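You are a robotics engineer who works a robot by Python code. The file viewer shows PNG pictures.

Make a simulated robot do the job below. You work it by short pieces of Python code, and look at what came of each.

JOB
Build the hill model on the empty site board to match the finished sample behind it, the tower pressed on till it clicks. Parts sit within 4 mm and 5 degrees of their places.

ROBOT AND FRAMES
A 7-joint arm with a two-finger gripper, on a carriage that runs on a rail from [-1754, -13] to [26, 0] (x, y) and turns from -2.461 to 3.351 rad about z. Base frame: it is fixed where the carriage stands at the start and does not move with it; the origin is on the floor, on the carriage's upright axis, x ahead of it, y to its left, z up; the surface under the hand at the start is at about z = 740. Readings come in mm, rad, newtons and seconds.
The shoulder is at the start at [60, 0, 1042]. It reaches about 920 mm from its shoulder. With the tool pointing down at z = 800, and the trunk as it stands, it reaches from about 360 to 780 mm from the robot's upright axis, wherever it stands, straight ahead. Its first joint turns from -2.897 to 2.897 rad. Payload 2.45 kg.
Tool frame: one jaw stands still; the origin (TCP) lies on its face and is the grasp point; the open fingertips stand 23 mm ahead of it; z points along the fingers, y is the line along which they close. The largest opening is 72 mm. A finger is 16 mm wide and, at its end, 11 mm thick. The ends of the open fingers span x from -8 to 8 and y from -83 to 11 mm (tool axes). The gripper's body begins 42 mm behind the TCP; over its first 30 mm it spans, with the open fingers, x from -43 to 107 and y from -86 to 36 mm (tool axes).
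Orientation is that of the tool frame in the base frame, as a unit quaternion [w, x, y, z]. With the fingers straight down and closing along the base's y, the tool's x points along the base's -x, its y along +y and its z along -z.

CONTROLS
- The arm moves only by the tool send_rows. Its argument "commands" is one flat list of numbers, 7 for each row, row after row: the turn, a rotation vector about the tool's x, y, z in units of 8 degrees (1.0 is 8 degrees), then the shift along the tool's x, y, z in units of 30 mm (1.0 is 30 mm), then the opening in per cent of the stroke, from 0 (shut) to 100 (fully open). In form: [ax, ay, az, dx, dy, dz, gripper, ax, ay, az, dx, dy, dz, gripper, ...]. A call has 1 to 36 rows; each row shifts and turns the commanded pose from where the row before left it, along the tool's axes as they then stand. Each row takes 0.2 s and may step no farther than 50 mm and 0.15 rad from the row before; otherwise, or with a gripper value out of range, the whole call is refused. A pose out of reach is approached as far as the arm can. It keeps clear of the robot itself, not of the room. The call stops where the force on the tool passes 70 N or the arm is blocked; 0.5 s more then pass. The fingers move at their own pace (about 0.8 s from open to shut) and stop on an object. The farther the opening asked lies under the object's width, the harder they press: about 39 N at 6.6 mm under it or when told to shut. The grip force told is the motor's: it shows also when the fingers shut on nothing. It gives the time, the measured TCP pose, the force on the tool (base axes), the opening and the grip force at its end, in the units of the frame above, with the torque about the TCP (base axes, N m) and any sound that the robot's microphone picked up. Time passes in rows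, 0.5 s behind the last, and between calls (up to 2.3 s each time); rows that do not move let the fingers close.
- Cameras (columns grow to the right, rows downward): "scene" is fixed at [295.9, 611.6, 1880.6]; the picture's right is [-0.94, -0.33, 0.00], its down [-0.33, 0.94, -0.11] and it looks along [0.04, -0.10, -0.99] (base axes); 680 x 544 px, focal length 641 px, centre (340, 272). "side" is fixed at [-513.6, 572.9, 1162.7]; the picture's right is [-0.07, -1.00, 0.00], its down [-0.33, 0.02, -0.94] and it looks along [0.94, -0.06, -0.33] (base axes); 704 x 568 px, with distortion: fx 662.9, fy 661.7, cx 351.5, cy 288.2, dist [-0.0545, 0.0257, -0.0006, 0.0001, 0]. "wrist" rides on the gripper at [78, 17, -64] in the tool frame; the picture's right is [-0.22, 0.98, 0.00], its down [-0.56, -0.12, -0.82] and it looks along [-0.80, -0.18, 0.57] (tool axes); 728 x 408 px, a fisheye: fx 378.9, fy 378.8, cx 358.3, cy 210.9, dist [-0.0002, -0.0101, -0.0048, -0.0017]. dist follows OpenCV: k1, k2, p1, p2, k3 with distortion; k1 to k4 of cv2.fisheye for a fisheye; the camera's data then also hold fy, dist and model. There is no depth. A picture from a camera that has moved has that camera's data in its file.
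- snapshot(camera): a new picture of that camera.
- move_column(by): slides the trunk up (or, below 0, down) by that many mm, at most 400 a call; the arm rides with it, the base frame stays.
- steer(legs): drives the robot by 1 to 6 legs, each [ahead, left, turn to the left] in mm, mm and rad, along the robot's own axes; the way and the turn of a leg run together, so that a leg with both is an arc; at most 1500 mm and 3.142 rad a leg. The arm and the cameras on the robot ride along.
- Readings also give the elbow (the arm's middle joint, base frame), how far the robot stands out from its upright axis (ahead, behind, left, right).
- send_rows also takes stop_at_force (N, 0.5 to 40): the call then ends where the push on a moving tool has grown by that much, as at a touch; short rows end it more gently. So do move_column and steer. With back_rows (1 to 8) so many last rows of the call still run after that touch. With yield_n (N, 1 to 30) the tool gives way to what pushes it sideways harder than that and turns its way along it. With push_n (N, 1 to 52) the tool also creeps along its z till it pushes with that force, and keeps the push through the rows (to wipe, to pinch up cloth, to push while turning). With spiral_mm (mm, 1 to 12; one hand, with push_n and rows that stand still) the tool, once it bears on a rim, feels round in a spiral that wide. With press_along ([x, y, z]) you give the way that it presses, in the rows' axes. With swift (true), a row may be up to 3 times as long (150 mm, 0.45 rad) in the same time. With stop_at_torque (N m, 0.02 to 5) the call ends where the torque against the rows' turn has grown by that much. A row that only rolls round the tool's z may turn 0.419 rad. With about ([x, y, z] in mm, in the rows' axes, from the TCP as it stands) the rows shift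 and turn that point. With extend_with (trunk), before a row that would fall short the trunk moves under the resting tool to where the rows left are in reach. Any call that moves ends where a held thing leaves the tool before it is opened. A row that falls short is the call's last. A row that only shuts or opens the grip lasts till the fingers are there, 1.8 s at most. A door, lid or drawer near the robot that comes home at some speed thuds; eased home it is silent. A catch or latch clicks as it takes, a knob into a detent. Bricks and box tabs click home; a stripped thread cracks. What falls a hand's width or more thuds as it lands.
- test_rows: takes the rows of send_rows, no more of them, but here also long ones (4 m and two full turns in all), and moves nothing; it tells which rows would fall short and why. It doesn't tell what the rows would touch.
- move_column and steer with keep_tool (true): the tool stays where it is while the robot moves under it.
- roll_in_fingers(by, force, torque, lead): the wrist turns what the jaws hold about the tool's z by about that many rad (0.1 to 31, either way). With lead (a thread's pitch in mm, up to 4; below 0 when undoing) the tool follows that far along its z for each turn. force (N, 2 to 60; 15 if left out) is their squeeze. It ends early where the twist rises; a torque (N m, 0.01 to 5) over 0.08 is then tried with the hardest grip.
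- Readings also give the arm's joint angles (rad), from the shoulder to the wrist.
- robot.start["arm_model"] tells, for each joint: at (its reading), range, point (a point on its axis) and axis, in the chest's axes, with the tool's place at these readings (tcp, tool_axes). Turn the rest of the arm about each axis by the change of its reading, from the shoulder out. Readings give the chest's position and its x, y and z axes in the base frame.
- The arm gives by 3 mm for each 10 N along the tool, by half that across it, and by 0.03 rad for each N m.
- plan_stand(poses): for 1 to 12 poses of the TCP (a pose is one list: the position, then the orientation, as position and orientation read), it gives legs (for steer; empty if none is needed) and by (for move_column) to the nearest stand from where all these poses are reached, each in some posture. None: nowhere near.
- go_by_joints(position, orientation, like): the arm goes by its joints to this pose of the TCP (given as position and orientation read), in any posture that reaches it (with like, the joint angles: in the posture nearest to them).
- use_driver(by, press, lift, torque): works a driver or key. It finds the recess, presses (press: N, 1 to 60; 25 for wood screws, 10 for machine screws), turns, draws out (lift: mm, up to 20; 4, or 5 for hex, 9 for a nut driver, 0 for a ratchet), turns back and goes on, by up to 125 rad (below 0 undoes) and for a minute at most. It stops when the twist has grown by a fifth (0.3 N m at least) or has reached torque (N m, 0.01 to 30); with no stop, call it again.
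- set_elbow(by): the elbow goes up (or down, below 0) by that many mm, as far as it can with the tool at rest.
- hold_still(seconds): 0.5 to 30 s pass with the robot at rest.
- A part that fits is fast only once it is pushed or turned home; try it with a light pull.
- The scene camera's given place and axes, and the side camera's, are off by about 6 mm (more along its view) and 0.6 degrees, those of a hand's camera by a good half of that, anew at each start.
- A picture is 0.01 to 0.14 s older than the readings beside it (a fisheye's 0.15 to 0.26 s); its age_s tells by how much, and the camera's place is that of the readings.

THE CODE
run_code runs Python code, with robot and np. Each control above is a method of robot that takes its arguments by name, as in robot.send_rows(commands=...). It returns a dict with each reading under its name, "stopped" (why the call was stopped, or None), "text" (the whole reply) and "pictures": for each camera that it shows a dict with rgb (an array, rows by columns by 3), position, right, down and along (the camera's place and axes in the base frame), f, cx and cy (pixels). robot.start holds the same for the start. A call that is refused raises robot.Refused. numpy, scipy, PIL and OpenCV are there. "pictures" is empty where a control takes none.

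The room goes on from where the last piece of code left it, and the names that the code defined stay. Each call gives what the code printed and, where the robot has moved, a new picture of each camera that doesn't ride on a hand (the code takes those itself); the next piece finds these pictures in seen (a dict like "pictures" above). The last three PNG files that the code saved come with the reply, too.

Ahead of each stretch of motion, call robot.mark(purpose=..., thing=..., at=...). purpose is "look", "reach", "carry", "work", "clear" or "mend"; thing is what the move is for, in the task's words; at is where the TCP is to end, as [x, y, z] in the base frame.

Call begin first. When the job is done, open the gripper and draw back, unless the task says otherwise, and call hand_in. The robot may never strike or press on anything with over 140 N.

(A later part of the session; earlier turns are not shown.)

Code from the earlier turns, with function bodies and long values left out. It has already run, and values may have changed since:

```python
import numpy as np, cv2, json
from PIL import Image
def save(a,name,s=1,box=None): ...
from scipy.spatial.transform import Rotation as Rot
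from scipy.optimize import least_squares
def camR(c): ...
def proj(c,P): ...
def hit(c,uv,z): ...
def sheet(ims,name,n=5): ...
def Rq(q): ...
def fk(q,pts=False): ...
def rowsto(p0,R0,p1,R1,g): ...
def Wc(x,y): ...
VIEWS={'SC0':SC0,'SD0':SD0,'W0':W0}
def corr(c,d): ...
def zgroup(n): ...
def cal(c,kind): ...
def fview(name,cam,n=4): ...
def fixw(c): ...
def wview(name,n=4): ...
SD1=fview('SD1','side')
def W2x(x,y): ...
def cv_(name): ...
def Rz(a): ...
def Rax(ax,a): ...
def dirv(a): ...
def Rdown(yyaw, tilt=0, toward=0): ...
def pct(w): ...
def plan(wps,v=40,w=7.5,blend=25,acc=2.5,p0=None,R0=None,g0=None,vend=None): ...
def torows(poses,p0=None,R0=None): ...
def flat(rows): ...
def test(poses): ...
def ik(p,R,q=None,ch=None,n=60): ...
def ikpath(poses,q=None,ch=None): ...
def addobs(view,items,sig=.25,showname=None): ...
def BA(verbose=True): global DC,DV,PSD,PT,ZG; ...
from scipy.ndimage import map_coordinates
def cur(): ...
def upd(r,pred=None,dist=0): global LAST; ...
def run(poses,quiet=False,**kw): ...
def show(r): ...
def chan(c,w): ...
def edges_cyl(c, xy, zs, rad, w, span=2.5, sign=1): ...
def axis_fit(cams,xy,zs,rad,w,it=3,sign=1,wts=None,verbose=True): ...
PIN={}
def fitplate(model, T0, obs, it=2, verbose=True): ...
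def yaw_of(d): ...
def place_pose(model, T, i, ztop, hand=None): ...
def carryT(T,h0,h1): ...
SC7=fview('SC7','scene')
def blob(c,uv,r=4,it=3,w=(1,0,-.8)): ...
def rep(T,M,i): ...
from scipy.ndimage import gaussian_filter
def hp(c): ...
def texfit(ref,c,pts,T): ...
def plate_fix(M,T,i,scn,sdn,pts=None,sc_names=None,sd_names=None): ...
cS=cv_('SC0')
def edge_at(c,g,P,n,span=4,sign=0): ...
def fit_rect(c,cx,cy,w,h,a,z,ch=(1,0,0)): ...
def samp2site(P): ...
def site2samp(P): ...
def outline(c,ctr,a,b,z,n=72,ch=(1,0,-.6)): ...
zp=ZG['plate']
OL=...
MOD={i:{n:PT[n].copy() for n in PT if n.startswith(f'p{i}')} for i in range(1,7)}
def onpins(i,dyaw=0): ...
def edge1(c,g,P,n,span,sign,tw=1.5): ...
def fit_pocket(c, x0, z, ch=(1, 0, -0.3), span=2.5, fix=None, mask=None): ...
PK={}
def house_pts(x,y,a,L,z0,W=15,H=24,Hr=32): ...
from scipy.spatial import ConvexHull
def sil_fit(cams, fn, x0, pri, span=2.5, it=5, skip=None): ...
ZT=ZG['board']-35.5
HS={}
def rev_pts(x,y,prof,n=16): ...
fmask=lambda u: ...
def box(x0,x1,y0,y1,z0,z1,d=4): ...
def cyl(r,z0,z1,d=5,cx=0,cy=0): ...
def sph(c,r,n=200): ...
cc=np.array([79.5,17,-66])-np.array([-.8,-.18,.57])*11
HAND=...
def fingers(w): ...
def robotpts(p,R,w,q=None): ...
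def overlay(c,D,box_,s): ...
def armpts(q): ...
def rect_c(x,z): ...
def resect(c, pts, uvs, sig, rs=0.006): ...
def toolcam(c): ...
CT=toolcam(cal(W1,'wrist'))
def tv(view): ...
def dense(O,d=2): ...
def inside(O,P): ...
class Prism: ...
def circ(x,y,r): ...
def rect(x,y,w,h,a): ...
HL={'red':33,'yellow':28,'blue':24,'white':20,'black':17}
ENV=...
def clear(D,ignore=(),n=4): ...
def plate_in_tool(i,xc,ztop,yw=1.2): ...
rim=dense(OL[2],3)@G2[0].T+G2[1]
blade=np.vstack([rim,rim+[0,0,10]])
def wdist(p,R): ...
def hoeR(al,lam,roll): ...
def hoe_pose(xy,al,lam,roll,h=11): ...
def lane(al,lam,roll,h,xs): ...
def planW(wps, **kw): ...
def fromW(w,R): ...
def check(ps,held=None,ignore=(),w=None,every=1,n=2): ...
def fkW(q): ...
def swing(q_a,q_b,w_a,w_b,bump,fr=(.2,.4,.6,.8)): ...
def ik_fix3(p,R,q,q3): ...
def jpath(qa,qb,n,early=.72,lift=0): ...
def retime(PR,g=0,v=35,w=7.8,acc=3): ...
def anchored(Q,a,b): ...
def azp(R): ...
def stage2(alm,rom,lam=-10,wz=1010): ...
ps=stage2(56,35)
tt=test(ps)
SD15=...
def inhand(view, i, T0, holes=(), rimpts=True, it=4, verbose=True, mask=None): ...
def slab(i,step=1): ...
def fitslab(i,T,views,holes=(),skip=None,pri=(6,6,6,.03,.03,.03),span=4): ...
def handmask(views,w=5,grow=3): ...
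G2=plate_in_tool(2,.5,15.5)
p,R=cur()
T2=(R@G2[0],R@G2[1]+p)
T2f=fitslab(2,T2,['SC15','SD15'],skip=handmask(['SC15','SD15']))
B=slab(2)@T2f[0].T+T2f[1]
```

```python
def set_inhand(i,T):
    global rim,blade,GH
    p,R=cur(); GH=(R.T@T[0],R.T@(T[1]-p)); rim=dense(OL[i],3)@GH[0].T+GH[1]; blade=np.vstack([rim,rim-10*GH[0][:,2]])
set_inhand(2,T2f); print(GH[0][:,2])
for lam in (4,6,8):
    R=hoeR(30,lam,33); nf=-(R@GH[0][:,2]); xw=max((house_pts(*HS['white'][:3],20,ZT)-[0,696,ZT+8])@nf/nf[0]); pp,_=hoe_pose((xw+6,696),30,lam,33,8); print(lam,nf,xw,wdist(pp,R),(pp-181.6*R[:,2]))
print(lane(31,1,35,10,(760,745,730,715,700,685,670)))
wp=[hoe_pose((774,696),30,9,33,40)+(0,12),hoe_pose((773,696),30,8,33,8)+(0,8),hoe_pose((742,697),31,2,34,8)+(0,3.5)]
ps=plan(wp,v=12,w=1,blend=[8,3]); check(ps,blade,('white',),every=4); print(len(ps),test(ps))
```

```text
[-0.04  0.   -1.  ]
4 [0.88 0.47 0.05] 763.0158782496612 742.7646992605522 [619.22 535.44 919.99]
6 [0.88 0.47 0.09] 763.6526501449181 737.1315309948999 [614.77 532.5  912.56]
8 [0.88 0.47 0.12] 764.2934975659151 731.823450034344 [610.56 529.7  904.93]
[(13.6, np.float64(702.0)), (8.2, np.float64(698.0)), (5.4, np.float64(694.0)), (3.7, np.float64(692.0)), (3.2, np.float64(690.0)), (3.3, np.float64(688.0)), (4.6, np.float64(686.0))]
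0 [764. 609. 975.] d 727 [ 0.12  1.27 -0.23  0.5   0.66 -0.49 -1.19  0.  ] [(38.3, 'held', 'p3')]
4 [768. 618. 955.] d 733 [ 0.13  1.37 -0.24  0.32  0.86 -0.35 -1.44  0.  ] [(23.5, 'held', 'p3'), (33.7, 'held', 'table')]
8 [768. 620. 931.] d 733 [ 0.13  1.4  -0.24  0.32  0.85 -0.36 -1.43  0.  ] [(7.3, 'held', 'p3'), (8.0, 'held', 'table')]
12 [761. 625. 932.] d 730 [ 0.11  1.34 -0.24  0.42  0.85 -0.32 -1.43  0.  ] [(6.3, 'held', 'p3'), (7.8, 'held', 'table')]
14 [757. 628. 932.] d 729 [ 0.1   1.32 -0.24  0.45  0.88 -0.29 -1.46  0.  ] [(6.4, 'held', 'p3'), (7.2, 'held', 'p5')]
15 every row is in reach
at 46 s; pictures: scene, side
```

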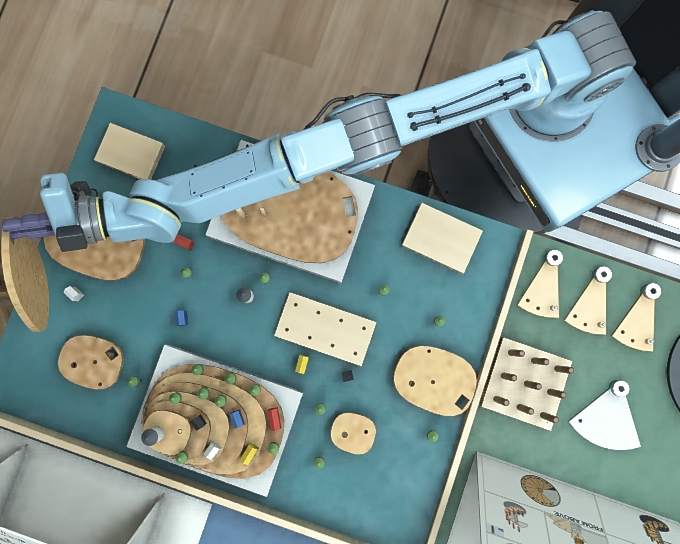

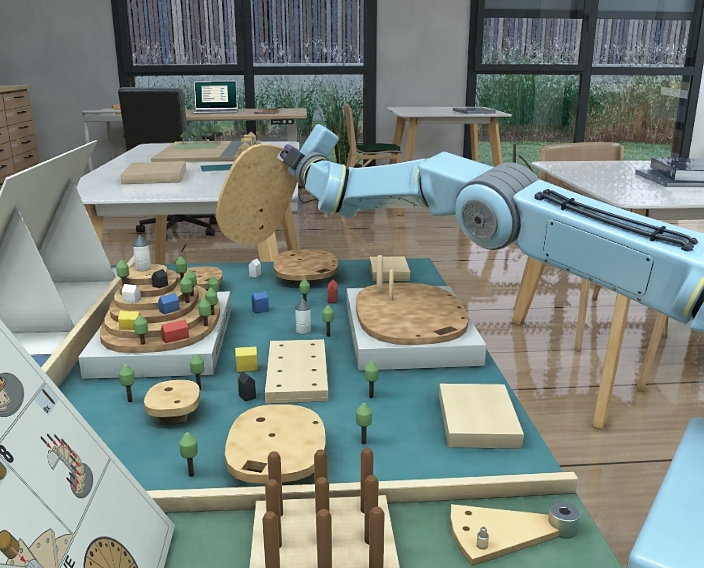

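```python
wp=[hoe_pose((773,697),30,11,33,40)+(0,5),hoe_pose((772,697),30,10,33,8)+(0,5),hoe_pose((740,697),31,3,34,8)+(0,3)]
ps=plan(wp,v=5,w=.7,blend=[6,3]); check(ps,blade,('white',),every=5,n=3)
robot.mark(purpose='work',thing='white house, drawn into reach with the second plate',at=[float(x) for x in wp[-1][0]])
r=run(ps,stop_at_force=4)
def look_rake(tag):
    global T2f
    fview('SD'+tag,'side'); fview('SC'+tag,'scene'); p,R=cur(); T=(R@GH[0],R@GH[1]+p); vs=['SC'+tag,'SD'+tag]; hm=handmask(vs)
    T2f=fitslab(2,T,vs,skip=lambda ci,u:hm(ci,u) or (ci==1 and u[1]>246),pri=(3,3,3,.01,.01,.01)); B=slab(2)@T2f[0].T+T2f[1]; print('low',B[B[:,2].argmin()],clear({'b':np.vstack([dense(B[:72]),dense(B[72:])])},('white',),3))
    Image.fromarray(np.hstack([overlay(cv_(vs[0]),{'h':B},(30,235,170,375),5),overlay(cv_(vs[1]),{'h':B},(205,205,305,305),7)])).save('a.png')
look_rake('17')
```

```text
0 [763. 609. 976.] d 726 [ 0.12  1.27 -0.23  0.51  0.65 -0.5  -1.17  0.  ] [(38.6, 'held', 'p3')]
5 [761. 616. 954.] d 728 [ 0.11  1.31 -0.23  0.48  0.69 -0.49 -1.21  0.  ] [(24.0, 'held', 'p3'), (34.1, 'held', 'table'), (38.1, 'held', 'p5')]
10 [762. 617. 930.] d 728 [ 0.11  1.34 -0.22  0.47  0.69 -0.5  -1.2   0.  ] [(8.2, 'held', 'p3'), (9.4, 'held', 'table'), (21.6, 'held', 'p5')]
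15 [758. 621. 930.] d 726 [ 0.1   1.31 -0.22  0.51  0.7  -0.45 -1.23  0.  ] [(6.4, 'held', 'p3'), (7.6, 'held', 'table'), (12.8, 'held', 'p5')]
20 [753. 626. 932.] d 725 [ 0.09  1.29 -0.23  0.54  0.74 -0.37 -1.29  0.  ] [(6.0, 'held', 'p3'), (7.2, 'held', 'p5'), (7.9, 'held', 'table')]
21 [753. 626. 932.] d 725 [ 0.09  1.28 -0.24  0.54  0.75 -0.36 -1.3   0.  ] [(6.0, 'held', 'p3'), (6.5, 'held', 'p5'), (8.0, 'held', 'table')]
t 50.5 p [752.7 628.  931. ] z_ax [0.856, 0.514, 0.057] y_yaw 116.25 F [-0.1, 0.9, -1.2] T [-0.06, -0.03, 0.0] w 4.7 g 37.2 stop None
   q [0.091, 1.299, -0.244, 0.506, 0.773, -0.351, -1.318] chest z 882.5 {}
   rows 22 err [-0.03  1.81 -0.99] [ 0.3  -0.11  0.03]
  shift [ 1.05  1.27 -2.39] [-0.44 -0.45  0.2 ]
low [741.87 698.34 745.36] [(3.9, 'b', 'p5'), (5.3, 'b', 'table'), (5.9, 'b', 'p3')]
at 50 s; pictures: scene, side, a.png
```

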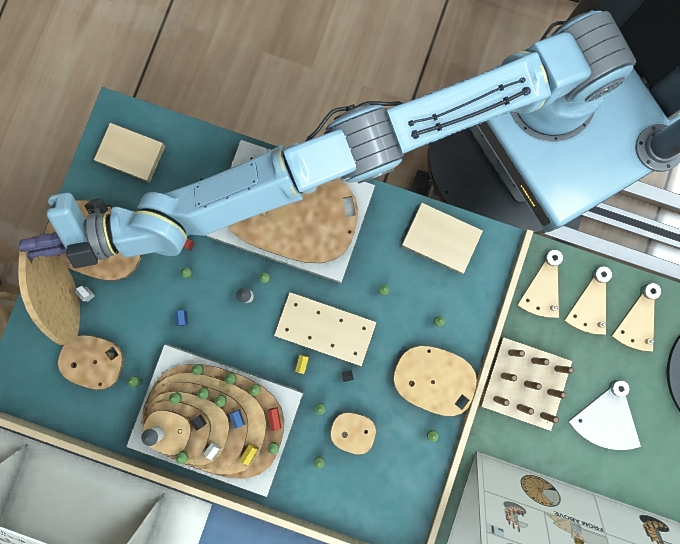

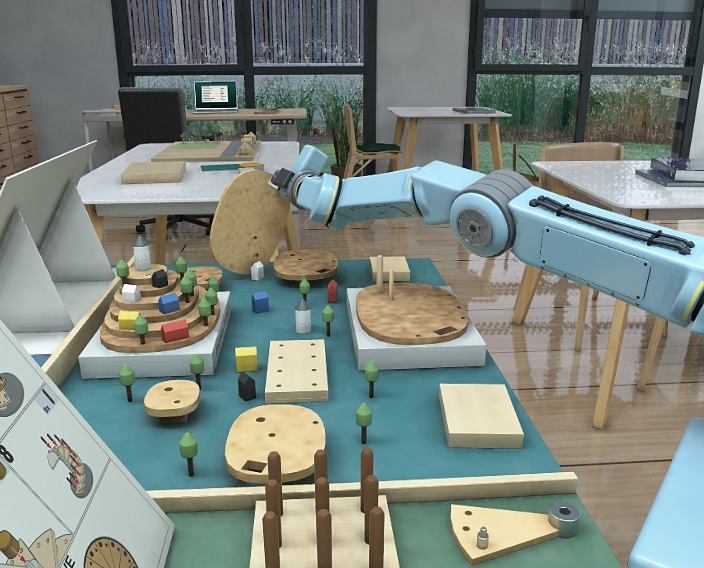

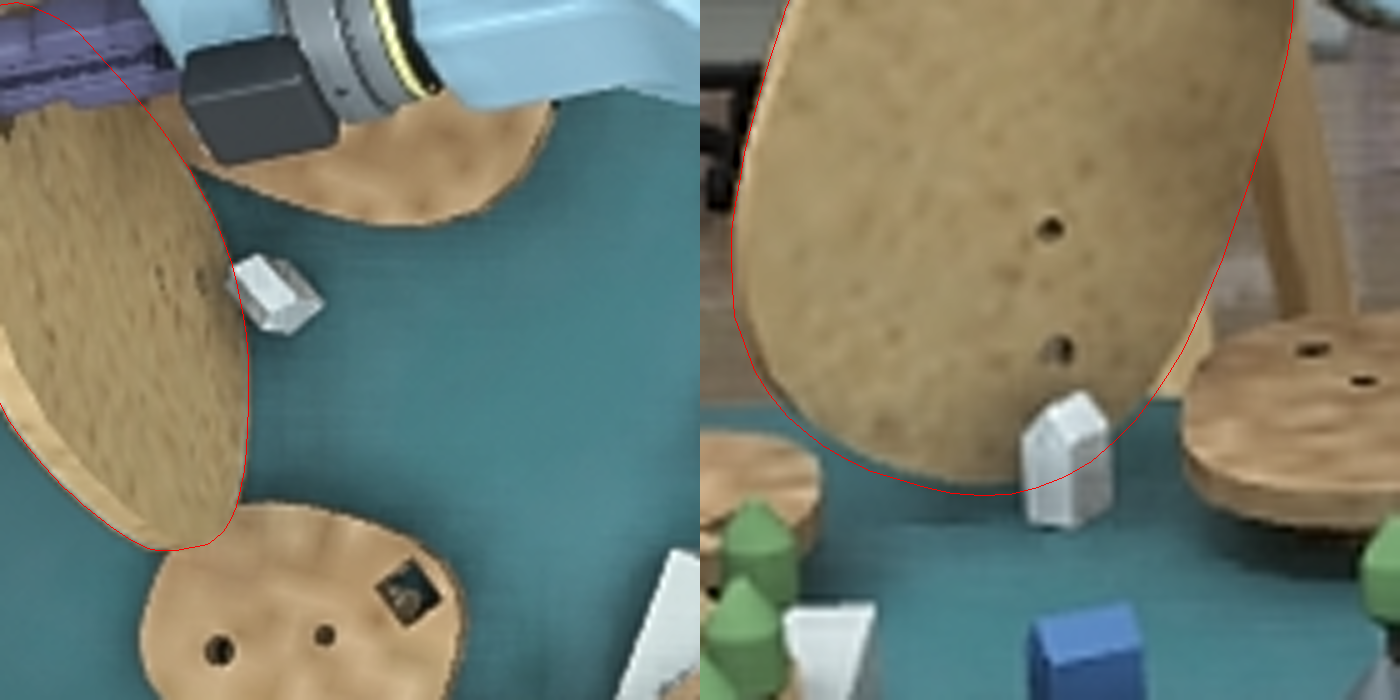

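```python
def fit_house(k,views,x0,z0=None,skip=None,span=3):
    z0=ZT if z0 is None else z0
    x=sil_fit([cv_(v) for v in views],lambda x:house_pts(*x,HL[k],z0,15.3,25.3,35),np.array(x0,float),np.array([8,8,20.]),span=span,it=7,skip=skip); print(k,x,'r %.1f'%np.hypot(x[0]-23.5,x[1])); return x
xw=fit_house('white',['SC17','SD17'],(735,681,-30))
def rake_state(xw):
    p,R=cur(); P=rim@R.T+p; nf=-(R@GH[0][:,2]); Hc=house_pts(*xw,20,ZT)[:4]; k=(Hc@nf).argmax(); j=np.argmin(np.linalg.norm(P[:,:2]-Hc[k,:2],axis=1)+(P[:,2]>790)*99); print('corner',Hc[k],'edge there',P[j],'gap',(P[j]-Hc[k])@nf)
rake_state(xw)
for al in (24,28,31): print(al,lane(al,1,35,9.5,(725,710,695,680,665,650)))
```

```text
white [734.84 680.96 -30.38] r 984.7
corner [747.26 682.38 740.05] edge there [748.53 682.55 749.7 ] gap 1.5323482321891884
24 [(3.5, np.float64(696.0)), (2.5, np.float64(692.0)), (2.1, np.float64(690.0)), (2.8, np.float64(688.0)), (4.0, np.float64(686.0)), (8.6, np.float64(684.0))]
28 [(4.1, np.float64(694.0)), (2.8, np.float64(692.0)), (2.8, np.float64(690.0)), (3.1, np.float64(688.0)), (5.3, np.float64(686.0)), (9.4, np.float64(684.0))]
31 [(4.2, np.float64(694.0)), (2.8, np.float64(692.0)), (2.9, np.float64(690.0)), (3.4, np.float64(688.0)), (5.5, np.float64(686.0)), (10.7, np.float64(686.0))]
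at 50 s; pictures: none, as the robot has not moved
```

```python
def Rside(az,pitch):
    z=dirv(az); y=np.array([0,0,-1.]); return Rax(dirv(az-90),-pitch)@np.stack([np.cross(y,z),y,z],1)
n5=dirv(PK[5][4]); w5=np.array([*PK[5][:2],760])-n5*(8.2+6); R5=Rside(PK[5][4],28); p5=w5+R5[:,2]*(6-23); print(w5,np.hypot(w5[0]-23.5,w5[1]),wdist(p5,R5),p5-181.6*R5[:,2])
D5=robotpts(p5,R5,12); print(clear(D5,('p5','p3','white'),5))
for xy in ((680,672),(670,670),(660,668),(650,666),(640,664),(630,660),(620,655),(640,650),(630,640)):
    pr=Prism(circ(*xy,12.5),ZT,775); print(xy,'r %.0f'%np.hypot(xy[0]-23.5,xy[1]),sorted((round(pr.dist(P),1),k) for k,P in D5.items())[:2])
```

```text
[638.73 747.8  760.  ] 968.3560601788505 734.9734346234411 [543.76 600.39 853.24]
[(1.5, 'dark', 'sample'), (3.7, 'flange', 'blue'), (7.4, 'fix', 'table'), (8.8, 'drum', 'tG'), (9.9, 'mov', 'b5')]
(680, 672) r 939 [(16.7, 'cam'), (43.9, 'body')]
(670, 670) r 931 [(12.5, 'cam'), (34.9, 'body')]
(660, 668) r 923 [(11.4, 'cam'), (26.1, 'body')]
(650, 666) r 914 [(11.5, 'cam'), (18.7, 'body')]
(640, 664) r 906 [(11.8, 'body'), (14.0, 'cam')]
(630, 660) r 896 [(5.6, 'body'), (13.4, 'flange')]
(620, 655) r 886 [(1.2, 'body'), (6.7, 'flange')]
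(640, 650) r 896 [(4.4, 'cam'), (18.9, 'body')]
(630, 640) r 882 [(7.2, 'cam'), (13.8, 'flange')]
at 50 s; pictures: none, as the robot has not moved
```

```python
wp=[hoe_pose((724,695),26,2,35,10.5)+(0,),hoe_pose((710,692),24,1,35,11)+(0,),hoe_pose((698,689.5),24,1,35,11)+(0,)]
ps=plan(wp,v=3.5,w=1,blend=5); check(ps,blade,('white',),every=5,n=3)
r=run(ps,stop_at_force=4)
fview('SD18','side'); fview('SC18','scene'); p,R=cur(); B=blade@R.T+p
Image.fromarray(np.hstack([overlay(cv_('SC18'),{'h':B},(30,235,170,375),5),overlay(cv_('SD18'),{'h':B},(205,205,305,305),7)])).save('a.png')
xw=fit_house('white',['SC18','SD18'],(693,672,-45),span=5); rake_state(xw)
```

```text
0 [752. 627. 932.] d 724 [ 0.09  1.28 -0.24  0.54  0.77 -0.37 -1.31  0.  ] [(5.7, 'held', 'p5'), (6.4, 'held', 'p3'), (8.0, 'held', 'table')]
5 [736. 624. 933.] d 715 [ 0.03  1.22 -0.26  0.68  0.95 -0.46 -1.39  0.  ] [(4.7, 'held', 'p5'), (5.0, 'held', 'p3'), (10.1, 'held', 'table')]
10 [719. 622. 935.] d 704 [-0.    1.16 -0.27  0.79  1.03 -0.53 -1.41  0.  ] [(2.7, 'held', 'p3'), (4.1, 'held', 'p5'), (11.0, 'held', 'table')]
14 [708. 619. 935.] d 695 [-0.02  1.12 -0.26  0.88  0.99 -0.57 -1.35  0.  ] [(1.8, 'held', 'p3'), (3.9, 'held', 'p5'), (11.0, 'held', 'table')]
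t 53.9 p [709.4 619.7 935.3] z_ax [0.914, 0.406, 0.018] y_yaw 112.52 F [-0.2, -0.1, 0.0] T [-0.04, -0.01, 0.04] w 4.7 g 37.2 stop None
   q [-0.023, 1.129, -0.272, 0.866, 0.997, -0.564, -1.347] chest z 882.5 {}
   rows 15 err [1.04 0.44 0.73] [ 0.16  0.06 -0.05]
white [696.1  669.31 -54.96] r 948.9
corner [707.98 665.43 740.05] edge there [708.58 664.28 758.16] gap 0.09773567957414167
at 54 s; pictures: scene, side, a.png
```

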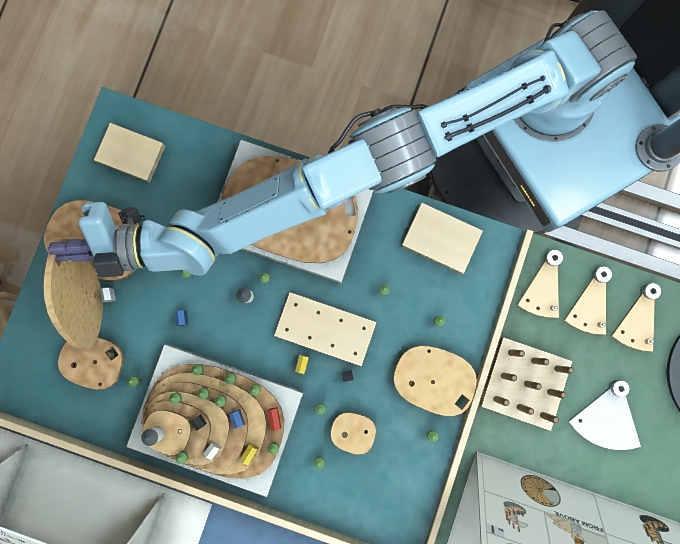

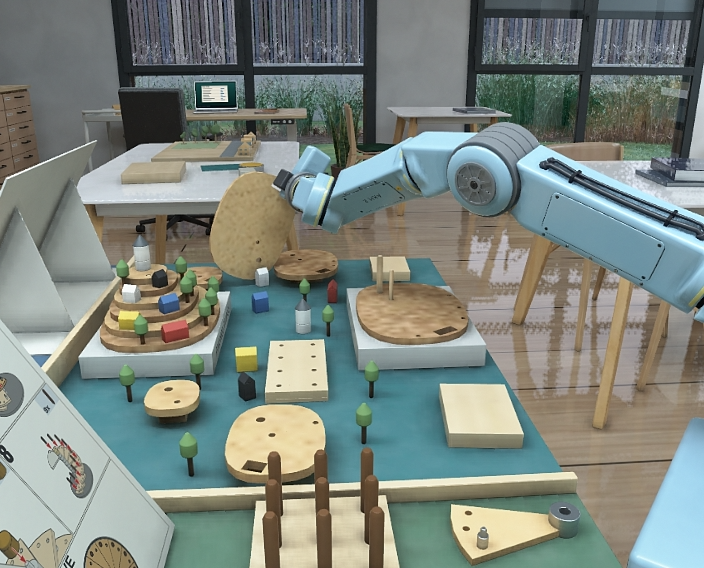

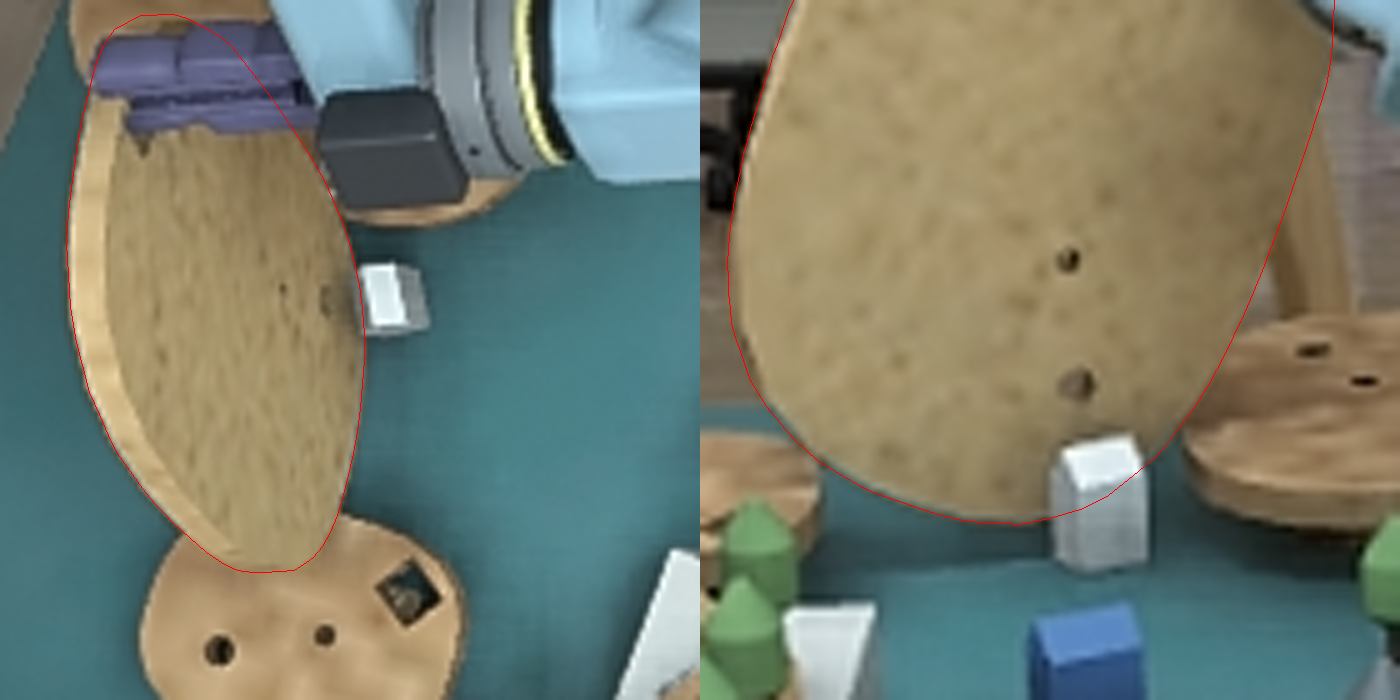

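```python
wp=[hoe_pose((684,686.5),25,1,35,11.5)+(0,),hoe_pose((668,681),27,0,35,11)+(0,)]
ps=plan(wp,v=3,w=1,blend=5); check(ps,blade,('white',),every=4,n=3)
r=run(ps,stop_at_force=4)
fview('SD19','side'); fview('SC19','scene'); p,R=cur(); B=blade@R.T+p
Image.fromarray(np.hstack([overlay(cv_('SC19'),{'h':B},(50,245,170,365),4),overlay(cv_('SD19'),{'h':B},(215,225,295,305),6)])).save('a.png')
xw=fit_house('white',['SC19','SD19'],(666,661,-62),span=5); rake_state(xw)
```

```text
0 [708. 619. 935.] d 694 [-0.02  1.12 -0.27  0.88  0.99 -0.57 -1.34  0.  ] [(2.0, 'held', 'p3'), (4.0, 'held', 'p5'), (11.3, 'held', 'table')]
4 [697. 617. 935.] d 684 [-0.03  1.09 -0.26  0.96  0.92 -0.61 -1.26  0.  ] [(1.9, 'held', 'p3'), (5.2, 'held', 'p5'), (11.4, 'held', 'table')]
8 [686. 613. 935.] d 673 [-0.03  1.04 -0.23  1.04  0.82 -0.62 -1.19  0.  ] [(1.8, 'held', 'p3'), (8.1, 'held', 'p5'), (10.9, 'held', 'table')]
9 [685. 613. 935.] d 671 [-0.03  1.04 -0.22  1.06  0.81 -0.63 -1.18  0.  ] [(1.8, 'held', 'p3'), (8.7, 'held', 'p5'), (10.8, 'held', 'table')]
t 56.2 p [684.4 613.2 934.9] z_ax [0.891, 0.453, 0.001] y_yaw 116.90 F [0.8, 0.7, -0.6] T [-0.07, 0.0, -0.01] w 4.7 g 37.0 stop None
   q [-0.026, 1.04, -0.227, 1.052, 0.806, -0.625, -1.173] chest z 882.5 {}
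   rows 10 err [-0.48  0.34  0.03] [-0.08 -0.09 -0.03]
white [669.75 658.11 -63.34] r 922.4
corner [680.94 652.54 740.05] edge there [681.37 652.75 760.28] gap 0.11007853109531561
at 56 s; pictures: scene, side, a.png
```

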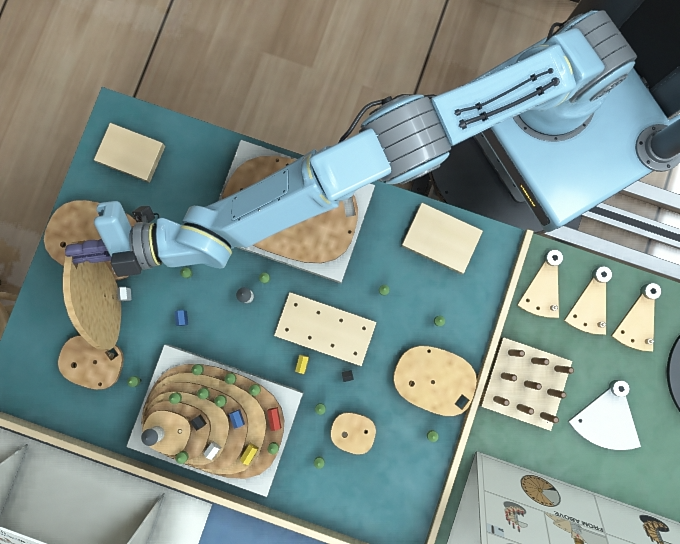

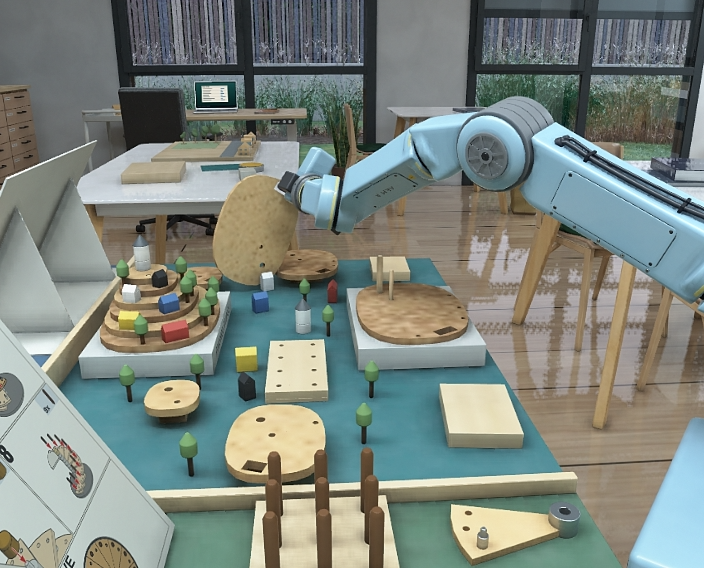

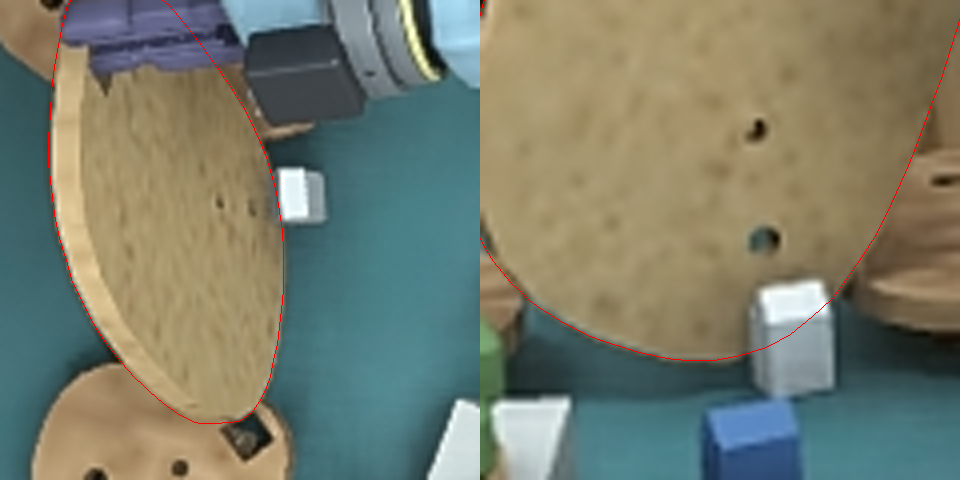

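```python
for az,pt in ((57,27),(62,25)):
    R5=Rside(az,pt); D5=robotpts(w5+R5[:,2]*(5-23),R5,12); print(az,pt)
    for s_ in (0,20,40,55,70,85):
        for dr in (207,215):
            xy=xw[:2]+dirv(dr)[:2]*s_; pr=Prism(rect(*xy,20,15,-60),ZT,775); print('  ',s_,dr,xy.round(),sorted((round(pr.dist(P),1),k) for k,P in D5.items())[:2],end='')
        print()
Image.fromarray(np.hstack([overlay(cv_('SC19'),{k:P for k,P in robotpts(*cur(),5).items() if k in('dark','body','flange')},(60,190,180,290),5),overlay(cv_('SC7'),{k:P for k,P in robotpts(SC7['tp'],SC7['tR'],5).items() if k in('cam',)},(320,190,380,265),7)[:500],overlay(cv_('SD1'),{k:P for k,P in robotpts(SD1['tp'],SD1['tR'],72).items() if k in('cam','dark','body','flange')},(385,60,595,185),4)])).save('a.png')
```

```text
57 27
   0 207 [670. 658.] [(3.2, 'cam'), (30.5, 'body')]   0 215 [670. 658.] [(3.2, 'cam'), (30.5, 'body')]
   20 207 [652. 649.] [(-0.9, 'cam'), (23.0, 'body')]   20 215 [653. 647.] [(-1.4, 'cam'), (25.4, 'body')]
   40 207 [634. 640.] [(3.3, 'cam'), (14.1, 'flange')]   40 215 [637. 635.] [(-0.4, 'cam'), (18.3, 'flange')]
   55 207 [621. 633.] [(9.5, 'cam'), (13.1, 'flange')]   55 215 [625. 627.] [(8.8, 'cam'), (18.7, 'flange')]
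   70 207 [607. 626.] [(12.4, 'flange'), (17.1, 'body')]   70 215 [612. 618.] [(19.7, 'flange'), (21.1, 'cam')]
   85 207 [594. 620.] [(12.1, 'flange'), (14.5, 'block')]   85 215 [600. 609.] [(16.8, 'block'), (20.7, 'flange')]
62 25
   0 207 [670. 658.] [(1.1, 'cam'), (25.6, 'body')]   0 215 [670. 658.] [(1.1, 'cam'), (25.6, 'body')]
   20 207 [652. 649.] [(0.8, 'cam'), (17.5, 'body')]   20 215 [653. 647.] [(-0.1, 'cam'), (19.4, 'body')]
   40 207 [634. 640.] [(6.8, 'flange'), (7.7, 'cam')]   40 215 [637. 635.] [(6.0, 'cam'), (10.6, 'flange')]
   55 207 [621. 633.] [(4.8, 'flange'), (10.7, 'body')]   55 215 [625. 627.] [(10.3, 'flange'), (15.5, 'cam')]
   70 207 [607. 626.] [(4.3, 'flange'), (10.5, 'body')]   70 215 [612. 618.] [(10.8, 'flange'), (15.5, 'block')]
   85 207 [594. 620.] [(5.0, 'flange'), (7.5, 'block')]   85 215 [600. 609.] [(7.7, 'block'), (11.7, 'flange')]
at 56 s; pictures: a.png
```

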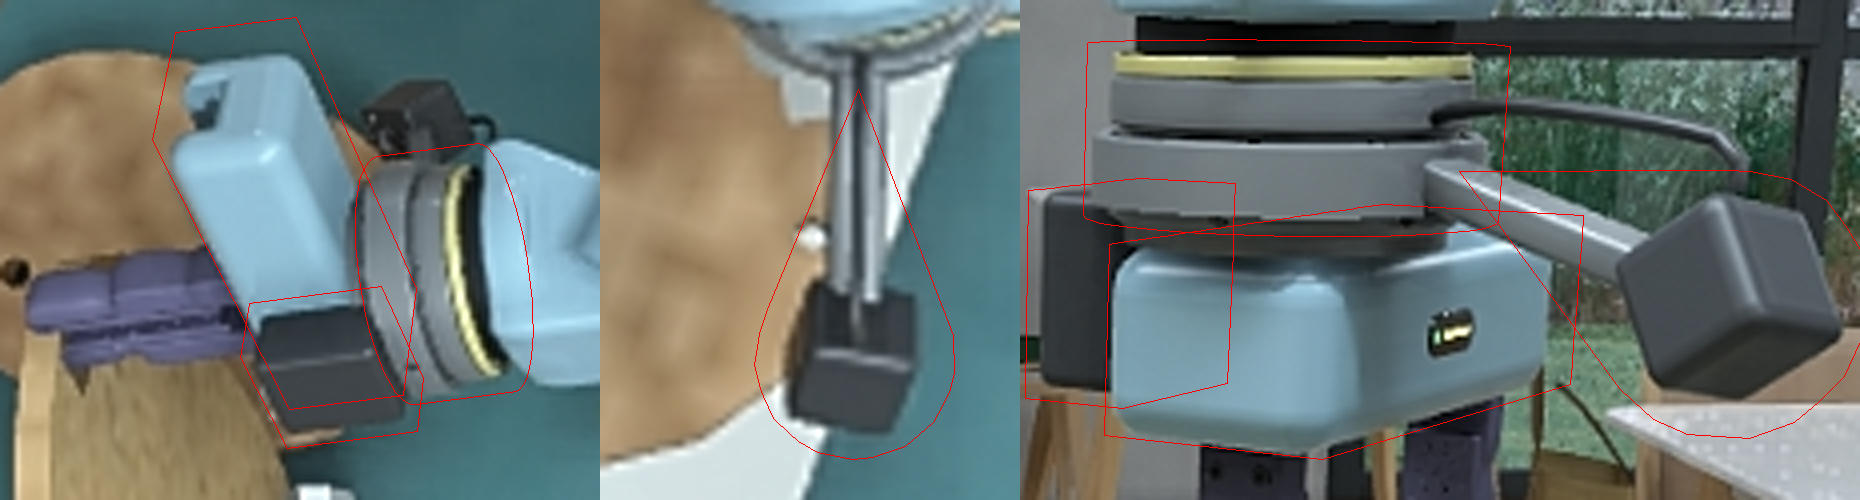

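```python
Cm=camR(CT); cb=box(-12.5,12.5,-12.5,12.5,-12.5,12.5,4)@Cm
def cube(x): return np.array([[a,b,c_] for a in(-1,1) for b in(-1,1) for c_ in(-1,1)])*x[3]@Cm+x[:3]
vs=['SD1','SC7','SD7','SC19']; cams=[toolcam(cv_(v)) for v in vs]
xc=sil_fit(cams[:3],cube,np.array([*cc,12.5]),np.array([3,3,3,2.]),span=3); print(xc)
HAND['cam']=np.vstack([cb*xc[3]/12.5+xc[:3],*[np.linspace([36,8,-90],xc[:3],10)+o for o in([0,5,0],[0,-5,0],[0,0,5])]])
HAND['dark']=box(-43,-20,-18,18,-83,-47); HAND['body']=box(-21,21,-83,25,-76,-42)
HS['white']=np.array([*xw,20,15,25,35]); ENV['white']=Prism(rect(*xw[:2],20,15,xw[2]),ZT,775)
for az,pt in ((57,27),(60,26),(62,25)):
    R5=Rside(az,pt); p5=w5+R5[:,2]*(5-23); print(az,pt,'d %.1f'%wdist(p5,R5),clear(robotpts(p5,R5,12),('p5','p3'),6))
# swing back: the rows of the way in, reversed, ending over the pins
p,R=cur(); T2=(R@GH[0],R@GH[1]+p); ph,Rh=place_pose(MOD[2],T2,2,880); Rh=Rdown(yaw_of(Rh[:,1])); print(ph,yaw_of(Rh[:,1]))
def back(alm,rom,alv):
    R1=hoeR(27,2,35); Rm=hoeR(alm,-15,rom); Rv=hoeR(alv,-50,100); Rw=Rdown(70,18,50)
    return planW([(p+[7,3,12],R1,0,6),(fromW([520,520,985],R1),R1,0),(fromW([500,480,1040],Rm),Rm,0),(fromW([450,460,1090],Rv),Rv,0),(fromW([400,450,1100],Rw),Rw,0),(ph,Rh,0)],v=24,w=7,blend=[5,25,25,30,30])
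for a in ((56,40,48),(48,45,48),(40,50,45)):
    ps=back(*a); Q=ikpath(ps); print(a,len(ps),Q[-1].round(2),'maxdq %.2f'%np.abs(np.diff(Q[:,:7],axis=0)).max(),Q[:,2].min().round(2),Q[:,2].max().round(2))
```

```text
[ 87.99  19.64 -72.97  11.54]
57 27 d 732.5 [(0.8, 'dark', 'sample'), (1.8, 'flange', 'blue'), (7.0, 'drum', 'tG'), (7.3, 'cam', 'white'), (7.9, 'fix', 'table'), (9.8, 'body', 'blue')]
60 26 d 732.7 [(1.1, 'drum', 'tG'), (1.3, 'flange', 'blue'), (3.0, 'dark', 'sample'), (4.7, 'block', 'tG'), (7.9, 'fix', 'table'), (8.2, 'cam', 'white')]
62 25 d 732.8 [(-2.5, 'drum', 'tG'), (0.7, 'block', 'tG'), (1.0, 'flange', 'blue'), (4.4, 'dark', 'sample'), (7.9, 'fix', 'table'), (9.0, 'cam', 'white')]
[357.19 452.66 897.09] -11.426609541677161
(56, 40, 48) 42 [-0.81  0.77 -1.21  1.71  0.35  1.44  1.64  0.  ] maxdq 0.20 -1.21 0.37
(48, 45, 48) 40 [-0.85  0.86 -1.34  1.71  0.41  1.55  1.51  0.  ] maxdq 0.16 -1.34 0.17
(40, 50, 45) 38 [-0.87  0.97 -1.48  1.71  0.47  1.7   1.37  0.  ] maxdq 0.14 -1.48 -0.01
at 56 s; pictures: none, as the robot has not moved
```

```python
def back(alm,rom,alv,alw):
    R1=hoeR(30,2,35); Rm=hoeR(alm,-18,rom); Rv=hoeR(alv,-52,105); Rw=Rdown(62,16,alw)
    return planW([(p+[7,3,12],R1,0,6),(fromW([520,510,990],R1),R1,0),(fromW([500,470,1045],Rm),Rm,0),(fromW([460,450,1090],Rv),Rv,0),(fromW([410,450,1100],Rw),Rw,0),(ph,Rh,0)],v=24,w=7.3,blend=[5,25,25,30,30])
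for a in ((62,40,55,55),(68,40,62,60),(62,45,65,80),(70,45,75,90),(60,45,75,100)):
    ps=back(*a); Q=ikpath(ps); print(a,len(ps),Q[-1].round(2),'maxdq %.2f'%np.abs(np.diff(Q[:,:7],axis=0)).max(),Q[:,2].min().round(2),Q[:,2].max().round(2))
ps=back(62,45,65,80); check(ps,blade,every=3)
```

```text
(62, 40, 55, 55) 43 [-0.67  0.62 -0.92  1.71  0.19  1.28  1.88  0.  ] maxdq 0.21 -0.92 0.56
(68, 40, 62, 60) 44 [-0.52  0.53 -0.65  1.71  0.04  1.2   2.06  0.  ] maxdq 0.22 -0.65 0.75
(62, 45, 65, 80) 43 [-0.58  0.56 -0.76  1.71  0.1   1.23  1.99  0.  ] maxdq 0.20 -0.76 0.57
(70, 45, 75, 90) 45 [-0.37  0.49 -0.43  1.71 -0.08  1.16  2.19  0.  ] maxdq 0.22 -0.43 0.83
(60, 45, 75, 100) 43 [-0.52  0.53 -0.66  1.71  0.04  1.2   2.05  0.  ] maxdq 0.20 -0.66 0.53
0 [688. 614. 939.] d 673 [-0.02  1.04 -0.21  1.04  0.76 -0.62 -1.15  0.  ] [(5.1, 'held', 'white'), (5.9, 'held', 'p3')]
3 [686. 610. 966.] d 670 [ 0.    0.99 -0.19  1.07  0.67 -0.62 -1.1   0.  ] [(9.1, 'held', 'white'), (25.6, 'held', 'p3')]
6 [654. 612. 992.] d 651 [ 0.08  0.86 -0.04  1.18  0.36 -0.46 -1.    0.  ] []
9 [597. 622. 988.] d 635 [ 0.36  0.81  0.48  1.27 -0.2  -0.17 -0.9   0.  ] [(40.1, 'held', 'sp1t1'), (44.3, 'held', 'sp1t2')]
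12 [574. 604. 975.] d 624 [ 0.37  0.75  0.47  1.33 -0.13  0.04 -0.8   0.  ] [(41.1, 'held', 'tower')]
15 [553. 580. 959.] d 615 [ 0.28  0.67  0.31  1.38 -0.01  0.26 -0.62  0.  ] []
18 [520. 558. 949.] d 607 [ 0.22  0.61  0.2   1.42  0.06  0.5  -0.44  0.  ] []
21 [499. 540. 941.] d 599 [ 0.11  0.58  0.05  1.46  0.08  0.64 -0.15  0.  ] []
24 [480. 523. 933.] d 592 [-0.01  0.55 -0.11  1.49  0.09  0.75  0.17  0.  ] []
27 [454. 509. 928.] d 585 [-0.11  0.54 -0.23  1.52  0.1   0.88  0.48  0.  ] []
30 [424. 500. 925.] d 577 [-0.19  0.52 -0.32  1.56  0.12  1.01  0.77  0.  ] []
33 [410. 487. 917.] d 567 [-0.3   0.52 -0.44  1.6   0.11  1.05  1.12  0.  ] [(39.5, 'held', 'pinL')]
36 [394. 473. 909.] d 557 [-0.41  0.53 -0.58  1.65  0.1   1.1   1.47  0.  ] [(35.9, 'held', 'pinL'), (44.9, 'held', 'pinS')]
39 [373. 459. 901.] d 546 [-0.52  0.55 -0.69  1.69  0.09  1.17  1.8   0.  ] []
42 [357. 453. 897.] d 540 [-0.58  0.56 -0.76  1.71  0.1   1.23  1.99  0.  ] [(33.7, 'held', 'pinL')]
at 56 s; pictures: none, as the robot has not moved
```

```python
p,R=cur(); T2=(R@G2[0],R@G2[1]+p); ph,Rh=place_pose(MOD[2],T2,2,871); print(ph)
ps=back(68,43,72,85); Q=ikpath(ps); print(Q[-1].round(2))
mn=min((clear({**robotpts(a,b,5,q[:7]),'held':blade@b.T+a},n=1) or [(45,)])[0] for (a,b,g),q in list(zip(ps,Q))[3:-2]); print(mn); tt=test(ps); print(tt)
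robot.mark(purpose='carry',thing='second plate of the hill',at=[float(x) for x in ph])
if mn[0]>8 and tt.startswith('every'):
    r=run(ps); wview('W20'); fview('SD20','side'); fview('SC20','scene')
    sheet([cv2.resize(VIEWS['SC20']['rgb'][130:290,190:390],None,fx=3,fy=3,interpolation=cv2.INTER_CUBIC),cv2.resize(VIEWS['SD20']['rgb'][200:360,320:520],None,fx=3,fy=3,interpolation=cv2.INTER_CUBIC),cv2.resize(VIEWS['W20']['rgb'][40:200,280:480],None,fx=3,fy=3,interpolation=cv2.INTER_CUBIC)],'a.png',3)
```

```text
[357.96 451.21 886.46]
[-0.42  0.51 -0.51  1.73 -0.02  1.14  2.12  0.  ]
(10.1, 'held', 'white')
every row is in reach
t 65.8 p [358.3 451.5 888.1] z_ax [-0.0, -0.003, -1.0] y_yaw -10.30 F [-0.2, 0.3, 0.5] T [0.01, 0.07, -0.02] w 5.1 g 37.1 stop None
   q [-0.429, 0.517, -0.531, 1.73, -0.007, 1.148, 2.103] chest z 882.5 {}
   rows 44 err [0.34 0.29 1.64] [-0.16  0.01  0.11]
at 66 s; pictures: scene, side, a.png
```

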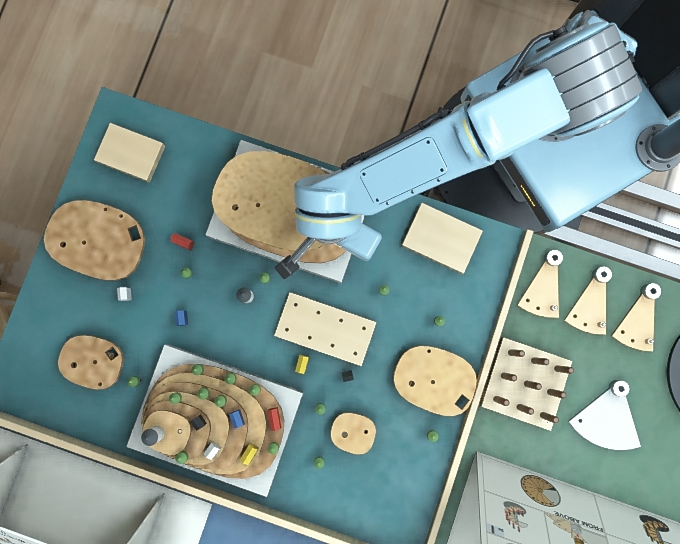

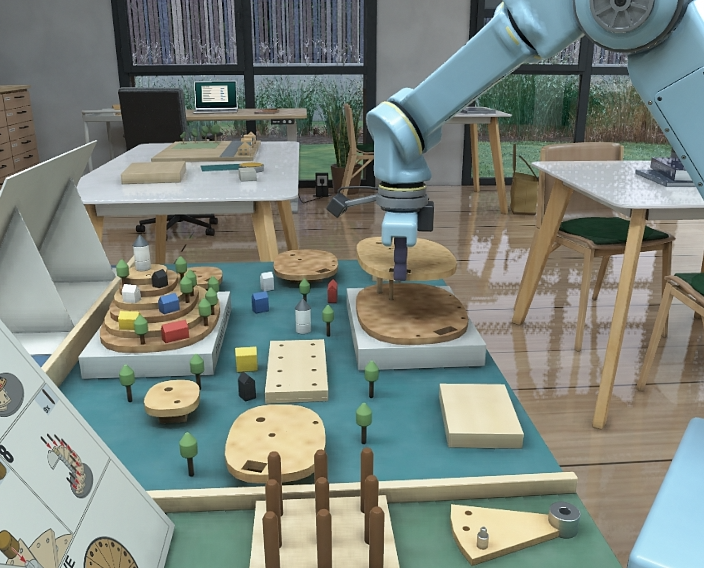

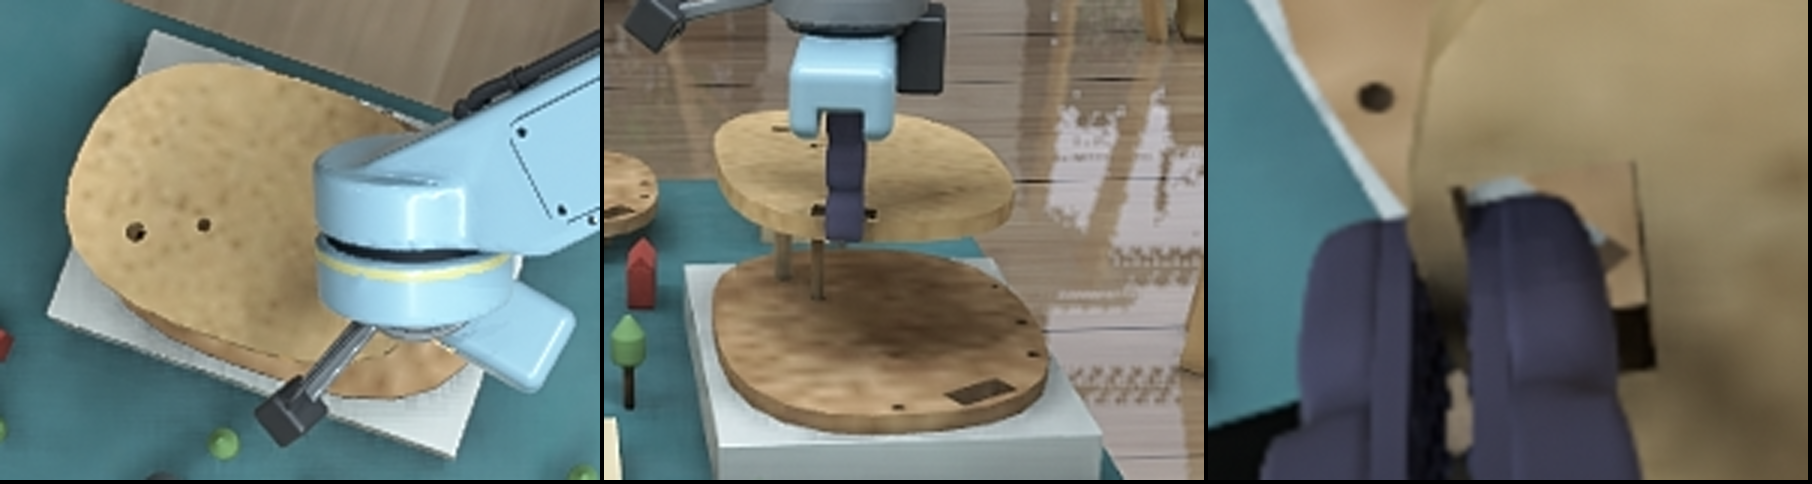

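```python
def texpts(i,view=None,T=None,w=5):
    O=OL[i]; X,Y=np.meshgrid(np.arange(O[:,0].min(),O[:,0].max(),1.2),np.arange(O[:,1].min(),O[:,1].max(),1.2)); P=np.stack([X.ravel(),Y.ravel(),np.full(X.size,zp)],1); m=inside(O,P)<-13
    for n,Q in MOD[i].items(): m&=np.linalg.norm(P[:,:2]-Q[:2],axis=1)>(15 if n[-1]=='L' else 12)
    if i<6: m&=inside(rect_c(PK[i],0),P)>10
    P=P[m]
    if view:
        hm=handmask([view],w,8); uv=proj(cv_(view),P@T[0].T+T[1]); P=P[[not hm(0,u) for u in uv]]
    return P
def plate_pose(i,T,tag,w=5,sd_holes='LS',tex=True):
    vs=['SC'+tag,'SD'+tag]; hm=handmask(vs,w)
    T=fitslab(i,T,vs,skip=hm,pri=(3,3,3,.012,.012,.02),span=3); rep(T,MOD[i],i)
    for v,hs in zip(vs,('LS',sd_holes)):
        for n in hs:
            P=T[0]@MOD[i][f'p{i}'+n]+T[1]; c=cv_(v); u=proj(c,P)[0]; print('   ',v,n,blob(c,u,4.6 if n=='L' else 3.8,5)-u,end='')
    print()
    if tex: T=texfit(cS,cv_(vs[0]),texpts(i,vs[0],T,w),T); rep(T,MOD[i],i)
    return T
p,R=cur(); T2=plate_pose(2,(R@G2[0],R@G2[1]+p),'20',sd_holes='')
c=cv_('SC20')
for n in 'LS':
    P=T2[0]@MOD[2]['p2'+n]+T2[1]; print(n,hit(c,blob(c,proj(c,P)[0],4.6 if n=='L' else 3.8,5),P[2])[0,:2]-PIN['pin'+n])
print(inhand('W20',2,G2,[('p2S',blob(VIEWS['W20'],(714,67),11))],mask=lambda u:360<u[0]<419 and u[1]>101)[1])
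c=cv_('W20'); P=T2[0]@MOD[2]['p2S']+T2[1]; print(hit(c,blob(c,(714,67),11),P[2])[0]-P)
```

```text
shift [ 1.14  1.   -1.09] [2.45 0.47 0.34]
[2.4  0.42 2.57] [array([  1.06,   1.28, 871.42]), array([  1.25,   1.12, 871.04])]
    SC20 L [0.11 0.74]    SC20 S [0.06 0.35]
  tex [-0.4   0.77  0.44] corr 0.98
[2.39 0.43 3.01] [array([  0.41,   2.24, 871.42]), array([  0.72,   1.82, 871.04])]
L [0.47 2.35]
S [0.96 1.63]
W20 wall centre [ 3.74  1.22 12.99] rot [1.75 3.42 0.07] rms 1.01
[-526.67 -570.58  798.87]
[0.31 1.51 0.  ]
at 66 s; pictures: none, as the robot has not moved
```

```python
def hp2(c,s1=1.,s2=5): g=np.log(c['rgb'].astype(float)@np.array([.5,.4,.1])+5); return gaussian_filter(g,s1)-gaussian_filter(g,s2)
def inhand_tex(i,v0,v1,T0,x0,w=5):
    c0,c1=tv(v0),tv(v1); O=OL[i]; X,Y=np.meshgrid(np.arange(O[:,0].min(),O[:,0].max(),.8),np.arange(O[:,1].min(),O[:,1].max(),.8)); P=np.stack([X.ravel(),Y.ravel(),np.full(X.size,zp)],1)
    P=P[(inside(O,P)<-7)&(inside(rect_c(PK[i],0),P)>6)]@T0[0].T+T0[1]; u=proj(c0,P); m=(u[:,0]>445)&(u[:,0]<722)&(u[:,1]>20)&(u[:,1]<285)&(np.hypot(u[:,0]-358,u[:,1]-211)<392); P,u=P[m],u[m]; x=np.array(x0,float); ctr=np.array([0,0,15.])
    for s1,s2 in((2.5,8),(1,4)):
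        a=map_coordinates(hp2(c0,s1,s2),[u[:,1],u[:,0]],order=1); g=hp2(c1,s1,s2)
        def f(x): v=proj(c1,(P-ctr)@Rot.from_rotvec(x[3:]/50).as_matrix().T+ctr+x[:3]); return map_coordinates(g,[v[:,1],v[:,0]],order=1,mode='nearest')-a
        x=least_squares(f,x,loss='soft_l1',f_scale=.01,diff_step=1e-3,jac='3-point').x
    print(v1,'moved',x[:3],np.degrees(x[3:]/50),'corr %.2f'%np.corrcoef(a,f(x)+a)[0,1]); Q=Rot.from_rotvec(x[3:]/50).as_matrix(); return Q@T0[0],Q@(T0[1]-ctr)+ctr+x[:3]
G13=plate_in_tool(2,-1.6,12.5)
for v in('W14','W15','W20'): Gn=inhand_tex(2,'W13',v,G13,[2.5,.01,3.5,.01,.01,.01])
p,R=cur(); rep((R@Gn[0],R@Gn[1]+p),MOD[2],2)
```

```text
W14 moved [ 2.87 -0.07  3.2 ] [ 0.37  1.81 -0.11] corr 0.97
W15 moved [2.52 0.12 3.81] [-0.2   1.71 -0.22] corr 0.84
W20 moved [ 3.07 -0.02  3.04] [ 0.45  1.96 -0.1 ] corr 0.95
[1.95 0.06 2.32] [array([  0.21,   1.31, 871.64]), array([  0.34,   1.28, 871.16])]
at 66 s; pictures: none, as the robot has not moved
```

```python
h0=cur(); ph,Rh=place_pose(MOD[2],T2,2,863.5); print(ph-h0[0],np.degrees(Rot.from_matrix(Rh@h0[1].T).as_rotvec()),yaw_of(onpins(2)[0][:,0]))
r=run(plan([(ph+[0,0,4],Rh,0),(ph,Rh,0)],v=3,w=1,blend=1.5))
wview('W21'); fview('SD21','side'); fview('SC21','scene')
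T2=plate_pose(2,carryT(T2,h0,cur()),'21',sd_holes='')
def holes_off(i,T,v):
    c=cv_(v)
    for n in 'LS':
        P=T[0]@MOD[i][f'p{i}'+n]+T[1]; print('  hole',n,hit(c,blob(c,proj(c,P)[0],4.6 if n=='L' else 3.8,5),P[2])[0,:2]-PIN['pin'+n])
holes_off(2,T2,'SC21')
```

```text
[-0.76  0.61 -8.7 ] [-2.39 -0.48 -0.82] 2.1895465500077584
t 67.2 p [357.5 450.4 878.5] z_ax [0.007, -0.043, -0.999] y_yaw -11.10 F [-0.4, 0.0, 0.1] T [0.03, 0.05, 0.01] w 5.1 g 37.3 stop None
   q [-0.449, 0.541, -0.545, 1.724, -0.031, 1.159, 2.136] chest z 882.5 {}
   rows 6 err [ 0.18 -1.52  0.14] [-0.04  0.05  0.07]
  shift [ 0.01 -0.79  0.52] [-0.12 -0.02 -0.22]
[-0.13  0.    1.99] [array([  0.14,  -1.44, 863.97]), array([  0.18,  -1.28, 864.  ])]
    SC21 L [0.04 0.49]    SC21 S [-0.03  0.3 ]
  tex [-0.46  0.53  0.06] corr 0.99
[-0.13  0.    2.05] [array([ -0.35,  -0.88, 863.97]), array([ -0.3 ,  -0.76, 864.  ])]
  hole L [-0.21 -0.71]
  hole S [ 0.05 -0.8 ]
at 67 s; pictures: scene, side
```

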